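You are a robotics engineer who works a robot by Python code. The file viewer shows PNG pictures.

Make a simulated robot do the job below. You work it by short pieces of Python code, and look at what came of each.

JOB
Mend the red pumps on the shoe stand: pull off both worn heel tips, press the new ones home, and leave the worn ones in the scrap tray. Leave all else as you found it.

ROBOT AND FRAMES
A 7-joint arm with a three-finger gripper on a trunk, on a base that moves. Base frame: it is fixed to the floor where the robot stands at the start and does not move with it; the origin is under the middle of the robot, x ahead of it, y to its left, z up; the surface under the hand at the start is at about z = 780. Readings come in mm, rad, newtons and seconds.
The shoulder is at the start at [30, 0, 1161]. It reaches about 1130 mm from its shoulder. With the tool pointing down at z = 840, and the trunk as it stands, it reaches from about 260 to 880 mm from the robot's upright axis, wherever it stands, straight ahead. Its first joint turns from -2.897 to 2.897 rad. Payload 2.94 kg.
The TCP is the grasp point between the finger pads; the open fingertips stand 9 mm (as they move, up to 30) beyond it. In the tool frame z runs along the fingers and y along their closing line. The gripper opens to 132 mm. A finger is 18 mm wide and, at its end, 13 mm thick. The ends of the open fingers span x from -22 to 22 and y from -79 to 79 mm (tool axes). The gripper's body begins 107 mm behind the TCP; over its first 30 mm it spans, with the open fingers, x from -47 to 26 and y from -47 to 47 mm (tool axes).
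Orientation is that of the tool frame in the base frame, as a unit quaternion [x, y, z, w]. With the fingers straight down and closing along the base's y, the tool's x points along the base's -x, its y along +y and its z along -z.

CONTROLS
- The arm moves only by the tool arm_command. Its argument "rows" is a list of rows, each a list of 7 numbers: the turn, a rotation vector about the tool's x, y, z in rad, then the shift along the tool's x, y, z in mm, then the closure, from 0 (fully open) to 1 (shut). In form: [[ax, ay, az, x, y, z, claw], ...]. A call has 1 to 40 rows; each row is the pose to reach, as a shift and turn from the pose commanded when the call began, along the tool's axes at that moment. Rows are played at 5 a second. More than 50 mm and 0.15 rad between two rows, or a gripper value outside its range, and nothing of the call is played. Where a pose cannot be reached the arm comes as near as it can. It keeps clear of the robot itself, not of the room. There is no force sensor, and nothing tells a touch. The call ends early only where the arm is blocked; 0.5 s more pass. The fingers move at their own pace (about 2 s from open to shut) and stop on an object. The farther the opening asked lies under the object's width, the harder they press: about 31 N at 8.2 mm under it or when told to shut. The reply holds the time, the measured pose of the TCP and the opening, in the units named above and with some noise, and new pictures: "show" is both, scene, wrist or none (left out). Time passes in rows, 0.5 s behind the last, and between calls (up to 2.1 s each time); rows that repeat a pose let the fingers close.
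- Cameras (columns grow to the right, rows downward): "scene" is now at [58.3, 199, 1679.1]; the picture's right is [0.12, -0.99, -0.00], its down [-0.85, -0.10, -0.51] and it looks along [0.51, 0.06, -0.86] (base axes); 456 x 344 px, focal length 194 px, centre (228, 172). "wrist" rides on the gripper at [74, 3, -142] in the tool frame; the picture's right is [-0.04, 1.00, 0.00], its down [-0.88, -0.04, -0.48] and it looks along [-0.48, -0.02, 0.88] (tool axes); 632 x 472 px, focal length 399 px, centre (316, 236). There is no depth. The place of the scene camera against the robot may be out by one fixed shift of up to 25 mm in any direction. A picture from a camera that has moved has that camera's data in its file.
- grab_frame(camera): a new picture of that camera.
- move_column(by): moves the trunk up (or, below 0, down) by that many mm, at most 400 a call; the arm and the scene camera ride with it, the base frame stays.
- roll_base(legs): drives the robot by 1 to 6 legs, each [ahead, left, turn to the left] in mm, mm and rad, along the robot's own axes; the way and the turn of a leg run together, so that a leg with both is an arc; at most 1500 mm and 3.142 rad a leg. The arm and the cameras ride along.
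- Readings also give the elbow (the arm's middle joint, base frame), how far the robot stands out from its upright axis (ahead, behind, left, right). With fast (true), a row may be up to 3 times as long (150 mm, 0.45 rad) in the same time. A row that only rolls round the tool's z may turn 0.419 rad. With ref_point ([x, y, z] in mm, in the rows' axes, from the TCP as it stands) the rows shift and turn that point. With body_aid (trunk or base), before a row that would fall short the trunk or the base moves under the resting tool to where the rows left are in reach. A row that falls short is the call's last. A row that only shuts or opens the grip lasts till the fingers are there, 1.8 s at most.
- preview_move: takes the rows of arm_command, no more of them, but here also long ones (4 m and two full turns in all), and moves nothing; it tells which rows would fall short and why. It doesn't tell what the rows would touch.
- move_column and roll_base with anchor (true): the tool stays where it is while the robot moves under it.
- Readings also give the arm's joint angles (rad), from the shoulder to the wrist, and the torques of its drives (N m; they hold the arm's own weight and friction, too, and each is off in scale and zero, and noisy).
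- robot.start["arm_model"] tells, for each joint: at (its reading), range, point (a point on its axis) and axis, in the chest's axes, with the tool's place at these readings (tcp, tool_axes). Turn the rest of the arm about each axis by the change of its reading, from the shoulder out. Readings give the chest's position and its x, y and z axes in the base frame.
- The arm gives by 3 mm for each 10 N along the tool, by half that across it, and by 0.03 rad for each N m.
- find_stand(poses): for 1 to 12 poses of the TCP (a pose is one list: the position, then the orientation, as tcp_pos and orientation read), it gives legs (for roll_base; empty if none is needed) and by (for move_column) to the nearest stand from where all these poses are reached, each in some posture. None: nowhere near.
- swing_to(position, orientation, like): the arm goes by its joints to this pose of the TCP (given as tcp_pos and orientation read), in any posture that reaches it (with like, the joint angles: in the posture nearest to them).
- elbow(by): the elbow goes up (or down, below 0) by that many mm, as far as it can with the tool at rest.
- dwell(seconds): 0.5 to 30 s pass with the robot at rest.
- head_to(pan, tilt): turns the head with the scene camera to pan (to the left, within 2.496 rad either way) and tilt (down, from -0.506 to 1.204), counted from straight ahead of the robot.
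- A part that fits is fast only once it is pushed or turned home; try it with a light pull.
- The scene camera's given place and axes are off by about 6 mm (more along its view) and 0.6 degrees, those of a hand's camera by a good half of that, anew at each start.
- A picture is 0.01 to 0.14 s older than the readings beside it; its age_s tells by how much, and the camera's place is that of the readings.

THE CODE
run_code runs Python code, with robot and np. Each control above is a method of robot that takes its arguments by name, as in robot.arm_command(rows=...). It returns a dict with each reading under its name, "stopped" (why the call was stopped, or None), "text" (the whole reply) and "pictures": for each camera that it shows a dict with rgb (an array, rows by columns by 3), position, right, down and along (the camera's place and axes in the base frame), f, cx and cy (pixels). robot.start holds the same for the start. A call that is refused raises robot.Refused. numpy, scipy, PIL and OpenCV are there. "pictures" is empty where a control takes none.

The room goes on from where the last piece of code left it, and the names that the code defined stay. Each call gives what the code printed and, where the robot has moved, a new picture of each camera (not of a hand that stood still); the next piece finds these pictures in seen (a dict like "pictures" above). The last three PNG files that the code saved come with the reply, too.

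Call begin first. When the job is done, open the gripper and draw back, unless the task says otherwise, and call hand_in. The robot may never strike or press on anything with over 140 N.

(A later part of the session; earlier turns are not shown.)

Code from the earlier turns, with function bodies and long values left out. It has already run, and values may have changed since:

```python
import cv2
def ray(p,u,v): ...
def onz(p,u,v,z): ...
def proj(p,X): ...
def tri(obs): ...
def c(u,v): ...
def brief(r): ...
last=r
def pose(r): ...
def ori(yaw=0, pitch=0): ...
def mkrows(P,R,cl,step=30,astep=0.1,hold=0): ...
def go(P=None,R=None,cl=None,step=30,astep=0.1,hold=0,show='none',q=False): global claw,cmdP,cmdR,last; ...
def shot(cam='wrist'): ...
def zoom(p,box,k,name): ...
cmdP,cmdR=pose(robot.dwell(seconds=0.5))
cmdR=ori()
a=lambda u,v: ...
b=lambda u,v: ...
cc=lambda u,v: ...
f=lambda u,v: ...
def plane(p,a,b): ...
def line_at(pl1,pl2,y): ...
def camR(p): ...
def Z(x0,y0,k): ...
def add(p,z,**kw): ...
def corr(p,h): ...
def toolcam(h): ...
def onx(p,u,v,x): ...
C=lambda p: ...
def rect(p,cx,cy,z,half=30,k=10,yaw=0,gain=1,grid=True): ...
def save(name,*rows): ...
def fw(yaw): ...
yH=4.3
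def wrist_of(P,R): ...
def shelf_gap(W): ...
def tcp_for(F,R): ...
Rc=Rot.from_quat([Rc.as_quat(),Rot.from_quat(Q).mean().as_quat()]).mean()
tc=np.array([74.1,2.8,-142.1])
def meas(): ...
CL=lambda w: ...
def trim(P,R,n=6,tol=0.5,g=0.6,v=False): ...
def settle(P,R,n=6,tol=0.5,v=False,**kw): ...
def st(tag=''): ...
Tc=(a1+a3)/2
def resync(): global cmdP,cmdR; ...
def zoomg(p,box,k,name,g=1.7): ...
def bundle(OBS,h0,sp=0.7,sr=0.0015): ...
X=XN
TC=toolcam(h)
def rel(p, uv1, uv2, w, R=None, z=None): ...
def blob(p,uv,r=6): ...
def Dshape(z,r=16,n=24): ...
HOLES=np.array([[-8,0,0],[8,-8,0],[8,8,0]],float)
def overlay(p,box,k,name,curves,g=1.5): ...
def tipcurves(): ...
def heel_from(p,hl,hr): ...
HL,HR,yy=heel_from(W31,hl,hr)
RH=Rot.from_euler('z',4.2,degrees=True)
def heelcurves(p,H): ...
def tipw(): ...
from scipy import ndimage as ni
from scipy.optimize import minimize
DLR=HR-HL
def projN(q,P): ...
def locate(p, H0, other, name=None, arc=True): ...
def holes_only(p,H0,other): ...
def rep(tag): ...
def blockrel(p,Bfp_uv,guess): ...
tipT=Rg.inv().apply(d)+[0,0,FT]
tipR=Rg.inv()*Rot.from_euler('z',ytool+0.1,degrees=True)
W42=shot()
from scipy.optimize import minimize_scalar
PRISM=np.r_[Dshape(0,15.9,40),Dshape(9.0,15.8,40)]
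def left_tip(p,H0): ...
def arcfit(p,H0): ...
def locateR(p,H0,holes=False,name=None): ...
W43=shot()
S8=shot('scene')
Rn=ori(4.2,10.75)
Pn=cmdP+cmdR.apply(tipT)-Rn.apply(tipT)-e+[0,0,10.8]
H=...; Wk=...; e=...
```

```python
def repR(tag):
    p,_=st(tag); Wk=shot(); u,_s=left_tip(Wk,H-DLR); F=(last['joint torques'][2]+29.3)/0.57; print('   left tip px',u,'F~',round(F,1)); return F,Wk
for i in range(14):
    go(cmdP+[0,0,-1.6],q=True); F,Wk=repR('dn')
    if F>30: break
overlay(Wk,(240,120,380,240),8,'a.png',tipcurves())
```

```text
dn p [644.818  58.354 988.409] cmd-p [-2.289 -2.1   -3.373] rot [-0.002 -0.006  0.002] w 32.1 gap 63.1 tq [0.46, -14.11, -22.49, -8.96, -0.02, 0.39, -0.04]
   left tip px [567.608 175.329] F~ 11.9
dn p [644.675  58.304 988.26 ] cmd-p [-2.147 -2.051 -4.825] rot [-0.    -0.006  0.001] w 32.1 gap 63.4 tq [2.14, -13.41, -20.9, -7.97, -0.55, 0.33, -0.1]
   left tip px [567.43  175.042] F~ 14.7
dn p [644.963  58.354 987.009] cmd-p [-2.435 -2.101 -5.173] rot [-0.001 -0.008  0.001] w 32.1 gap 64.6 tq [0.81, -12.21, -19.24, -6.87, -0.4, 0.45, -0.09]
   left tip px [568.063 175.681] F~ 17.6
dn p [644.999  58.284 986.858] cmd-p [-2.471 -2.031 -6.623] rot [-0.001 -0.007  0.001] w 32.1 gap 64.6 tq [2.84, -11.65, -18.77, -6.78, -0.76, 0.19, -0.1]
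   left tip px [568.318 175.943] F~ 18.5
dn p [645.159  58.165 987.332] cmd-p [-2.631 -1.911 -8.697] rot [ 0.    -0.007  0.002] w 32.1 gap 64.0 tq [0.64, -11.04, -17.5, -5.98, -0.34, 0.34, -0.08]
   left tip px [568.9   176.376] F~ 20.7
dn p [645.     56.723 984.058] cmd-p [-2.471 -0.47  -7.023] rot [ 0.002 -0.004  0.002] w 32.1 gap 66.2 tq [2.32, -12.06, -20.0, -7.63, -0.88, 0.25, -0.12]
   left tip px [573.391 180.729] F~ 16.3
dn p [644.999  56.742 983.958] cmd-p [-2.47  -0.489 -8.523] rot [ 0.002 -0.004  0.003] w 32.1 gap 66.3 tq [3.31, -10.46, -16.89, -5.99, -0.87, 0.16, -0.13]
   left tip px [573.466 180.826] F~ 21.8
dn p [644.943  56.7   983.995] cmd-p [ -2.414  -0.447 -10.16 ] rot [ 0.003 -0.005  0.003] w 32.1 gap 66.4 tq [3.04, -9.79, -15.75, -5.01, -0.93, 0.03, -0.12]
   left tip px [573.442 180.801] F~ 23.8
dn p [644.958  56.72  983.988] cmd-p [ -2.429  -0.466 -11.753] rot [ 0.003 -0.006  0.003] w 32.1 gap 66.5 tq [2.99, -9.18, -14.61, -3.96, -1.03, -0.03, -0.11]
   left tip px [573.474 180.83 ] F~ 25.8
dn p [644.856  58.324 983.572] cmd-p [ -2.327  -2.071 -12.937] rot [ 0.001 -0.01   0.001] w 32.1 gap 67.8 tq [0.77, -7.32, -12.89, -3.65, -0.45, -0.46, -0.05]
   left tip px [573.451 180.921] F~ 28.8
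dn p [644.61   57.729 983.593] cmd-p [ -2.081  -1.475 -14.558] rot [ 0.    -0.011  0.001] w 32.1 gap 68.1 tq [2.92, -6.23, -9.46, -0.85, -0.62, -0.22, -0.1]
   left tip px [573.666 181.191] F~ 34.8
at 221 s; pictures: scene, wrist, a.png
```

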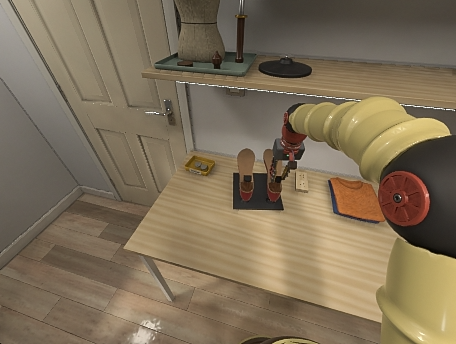

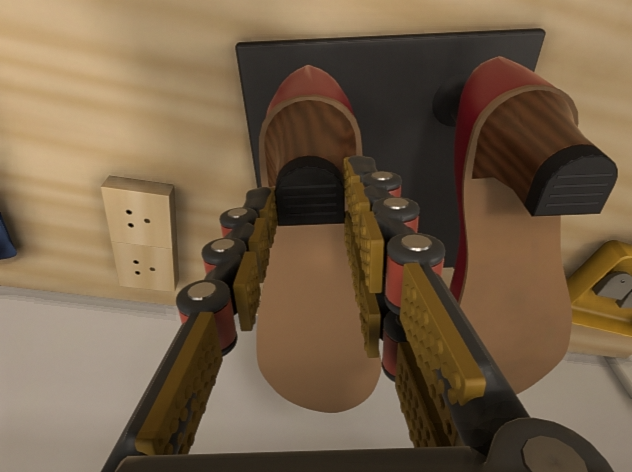

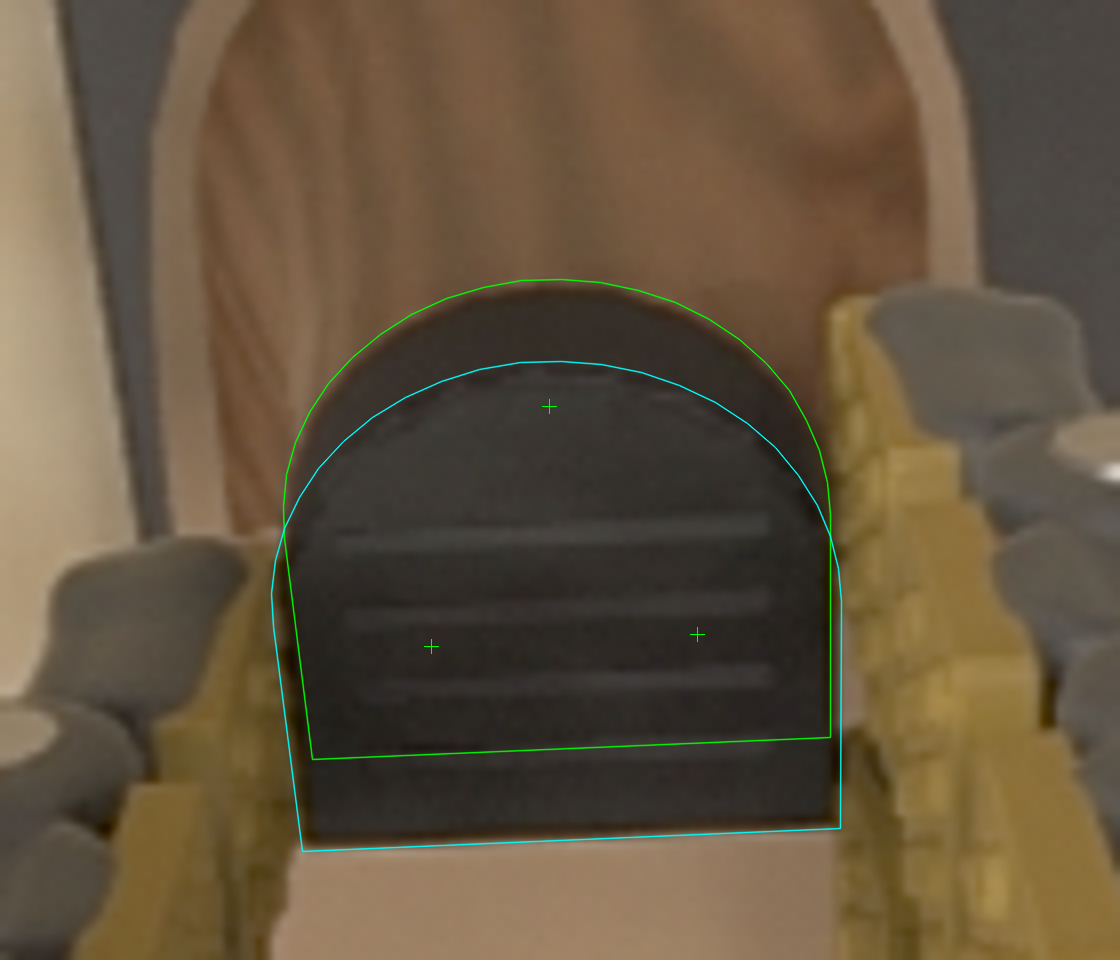

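```python
go(cmdP+[0,0,15],q=True,step=4); F,_=repR('neutral')
for i in range(3):
    if F<-4: break
    go(cmdP+[0,0,2],q=True); F,_=repR('pull')
go(cmdP+[0,0,-10],q=True,step=3); repR('press')
go(cmdP+[0,0,6],q=True,step=3); repR('neutral')
go(cl=CL(50),hold=4,q=True); st()
go(cmdP+[-18,0,12],q=True,step=8); st()
go([570,60,1000],ori(yH,20),q=True); resync()
go([555,110,985],ori(yH,45),q=True,cl=0)
go([565,112,960],ori(yH,58),q=True); st()
W44=shot(); zoomg(W44,(150,150,480,280),4,'a.png',1.4)
```

```text
neutral p [645.581  58.668 982.421] cmd-p [-3.053 -2.415  1.614] rot [ 0.001 -0.001  0.003] w 32.1 gap 67.0 tq [3.46, -18.56, -29.67, -14.11, -0.88, -0.09, -0.11]
   left tip px [573.379 180.715] F~ -0.6
pull p [645.587  58.768 982.439] cmd-p [-3.059 -2.515  3.596] rot [-0.001 -0.     0.003] w 32.1 gap 66.9 tq [1.31, -20.47, -32.47, -15.3, -0.6, 0.38, -0.05]
   left tip px [573.367 180.711] F~ -5.6
press p [644.665  58.    983.118] cmd-p [-2.136 -1.747 -7.083] rot [ 0.    -0.008  0.002] w 32.1 gap 68.0 tq [3.49, -12.43, -19.83, -7.3, -0.82, 0.86, -0.09]
   left tip px [573.237 180.897] F~ 16.6
neutral p [644.684  57.928 983.155] cmd-p [-2.156 -1.674 -1.119] rot [ 0.    -0.007  0.002] w 32.1 gap 67.8 tq [3.15, -16.45, -25.0, -10.22, -1.01, 0.98, -0.07]
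   left tip px [573.284 180.862] F~ 7.5
 p [644.028  56.477 982.228] cmd-p [-1.499 -0.224 -0.193] rot [-0.002  0.002  0.002] w 50.1 gap 67.3 tq [-0.42, -18.35, -29.42, -14.46, 0.2, -0.66, 0.06]
 p [625.406  57.333 993.273] cmd-p [-0.877 -1.079  0.762] rot [-0.     0.     0.002] w 50.1 gap 70.0 tq [-0.79, -16.6, -28.48, -14.96, 0.17, -0.52, 0.07]
 p [567.268 113.614 958.257] cmd-p [-2.268 -1.614  1.743] rot [-0.003  0.005  0.002] w 132.1 gap 353.1 tq [0.12, -6.36, -31.09, -15.99, -0.21, -0.54, 0.12]
at 232 s; pictures: scene, wrist, a.png
```

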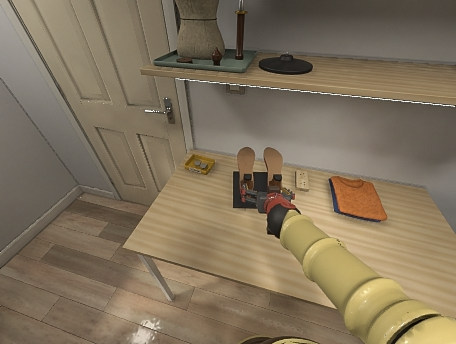

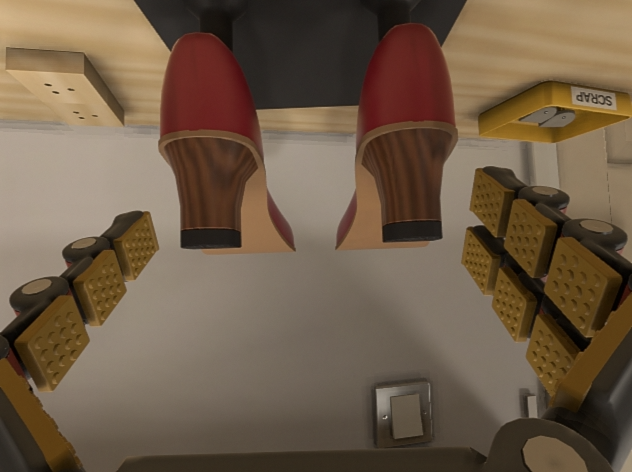

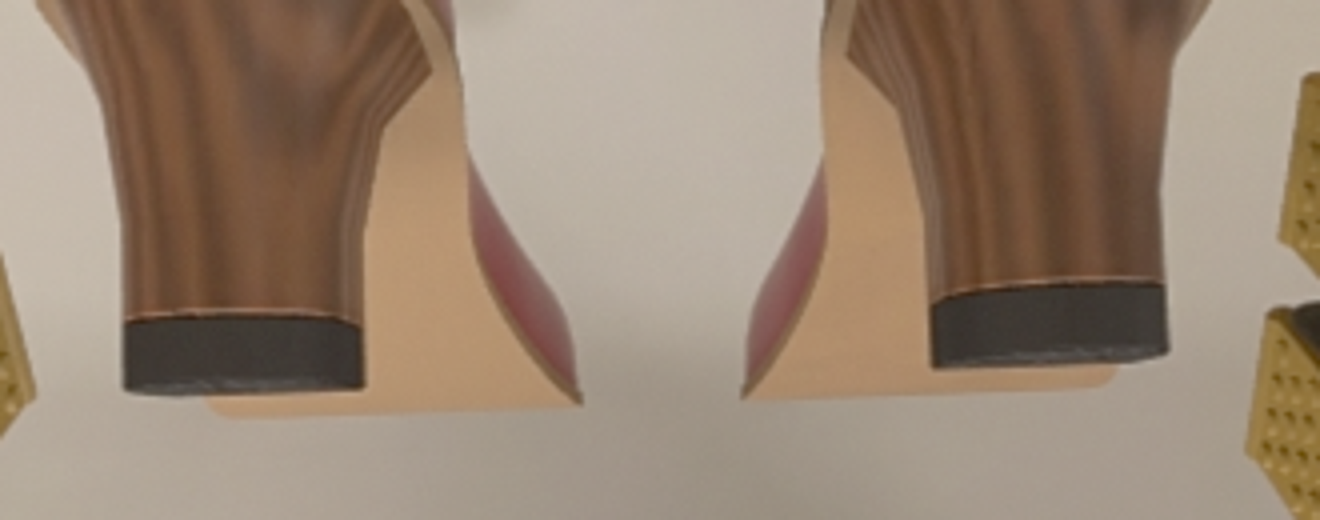

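```python
pv=robot.preview_move(rows=mkrows([562,112,937],ori(yH,58),0))['text'];print(pv)
if pv.startswith('every'): go([562,112,937],ori(yH,58),q=True)
W45=shot(); print(W45['position']); zoomg(W45,(160,215,460,305),5,'a.png',1.4)
go([520,100,1000],ori(0,30),q=True)
go([450,-200,1025],ori(0,0),q=True); st()
r=robot.head_to(pan=0.119,tilt=0.9)
S9=r['pictures']['scene']; zoom(S9,(150,10,430,230),5,'b.png')
for n,P in dict(tray=Tc,Bnp=X['Bnp'],HL=HL+[0,0,9],HR=HR+[0,0,9]).items(): print(n,(proj(S9,P)-[150,10])*5)
```

```text
every row is in reach
[404.7 105.6 947.2]
 p [ 450.709 -197.531 1022.856] cmd-p [-0.709 -2.469  2.144] rot [-0.003  0.001  0.004] w 132.1 gap 131.8 tq [-0.19, -11.84, -27.88, -13.91, 0.28, 0.06, 0.02]
tray [269.358 630.336]
Bnp [735.063 755.836]
HL [497.835 710.616]
HR [644.432 715.281]
at 239 s; pictures: scene, wrist, a.png, b.png
```

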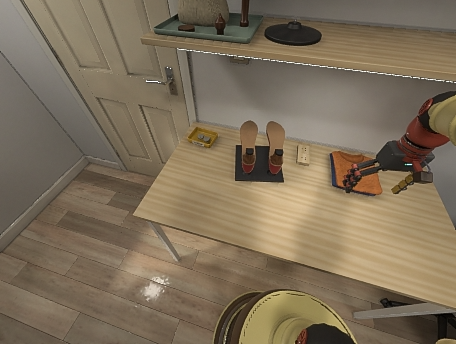

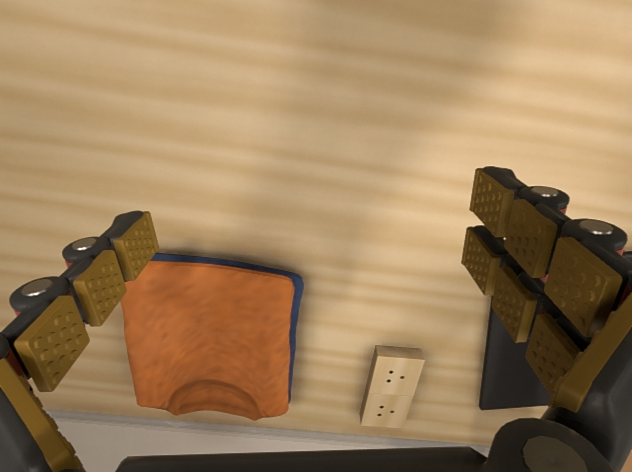

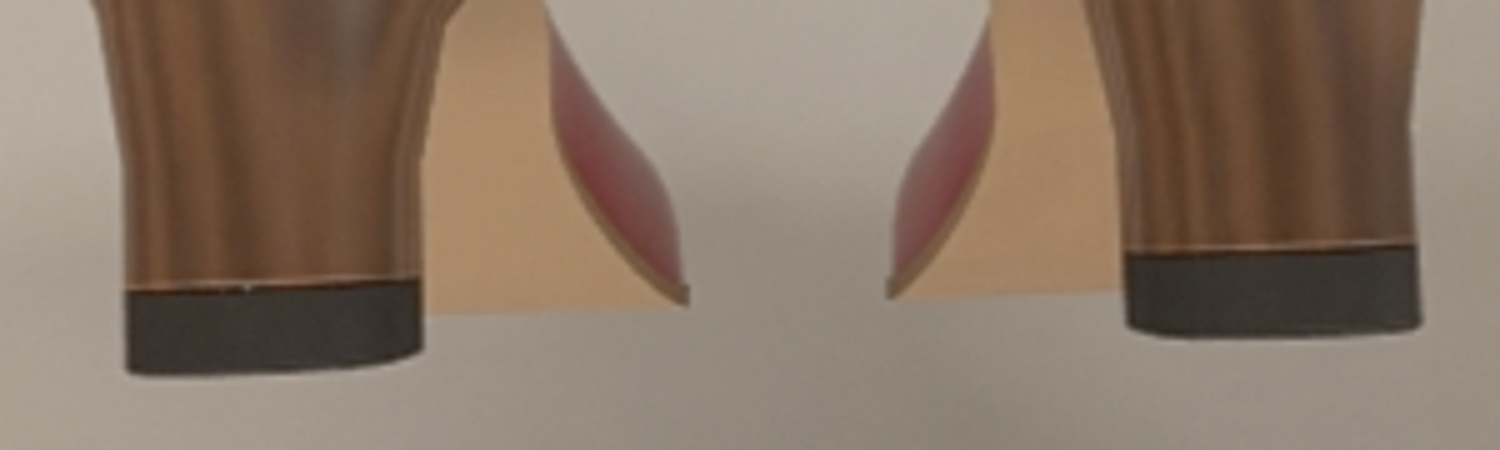

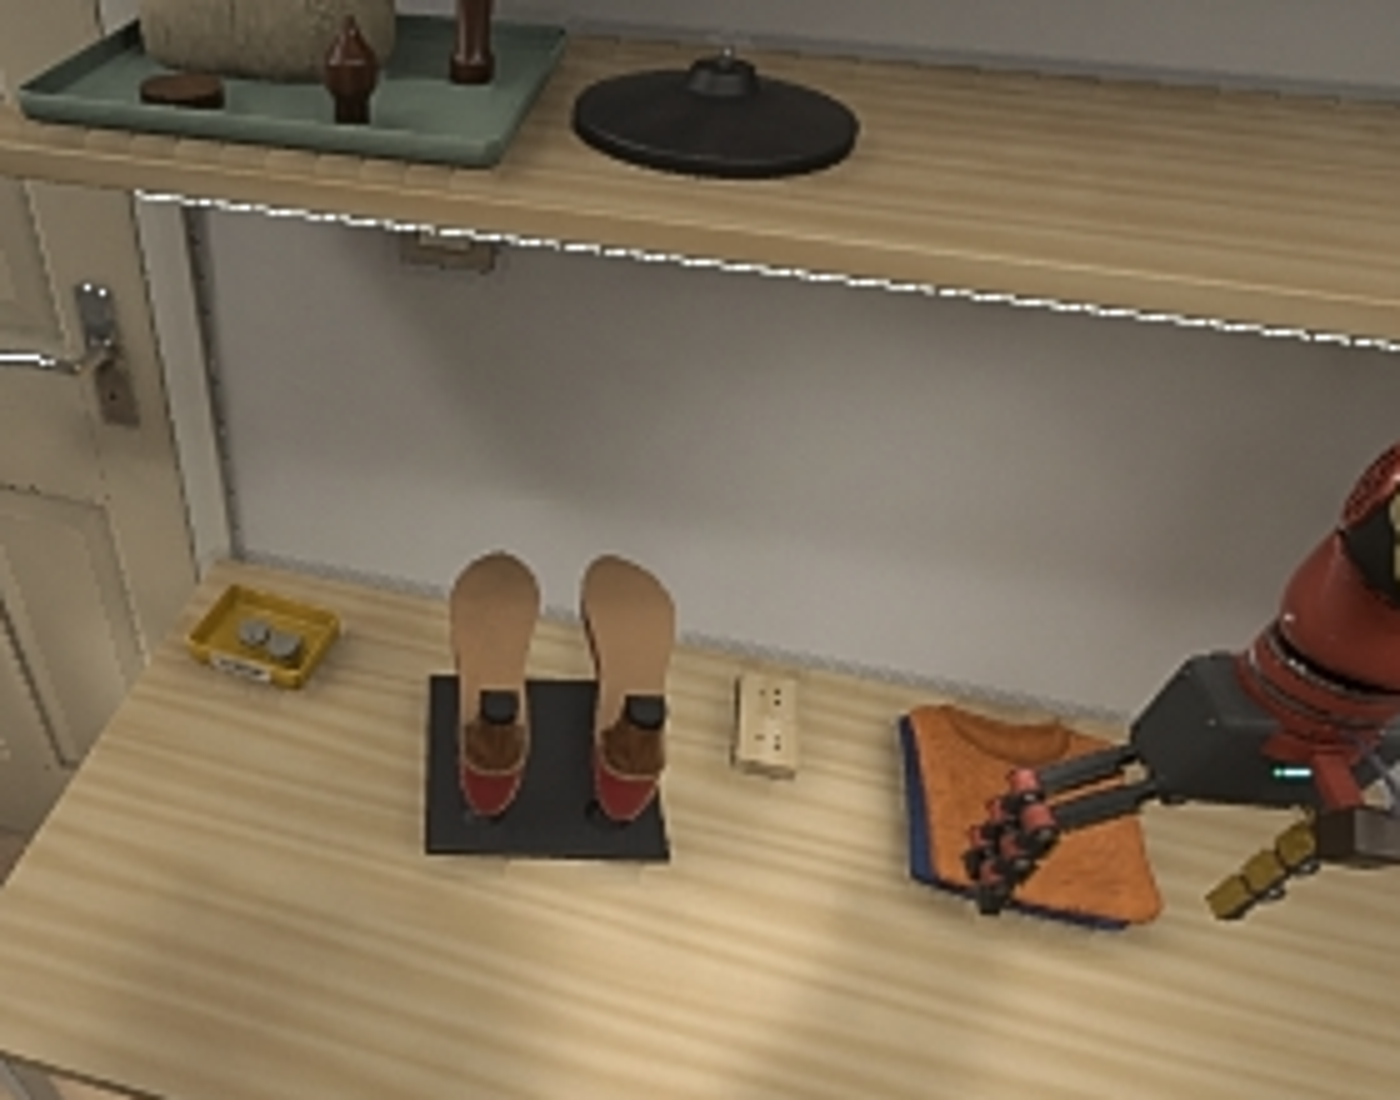

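Request:
hand_in()

```text
Handed in.
```

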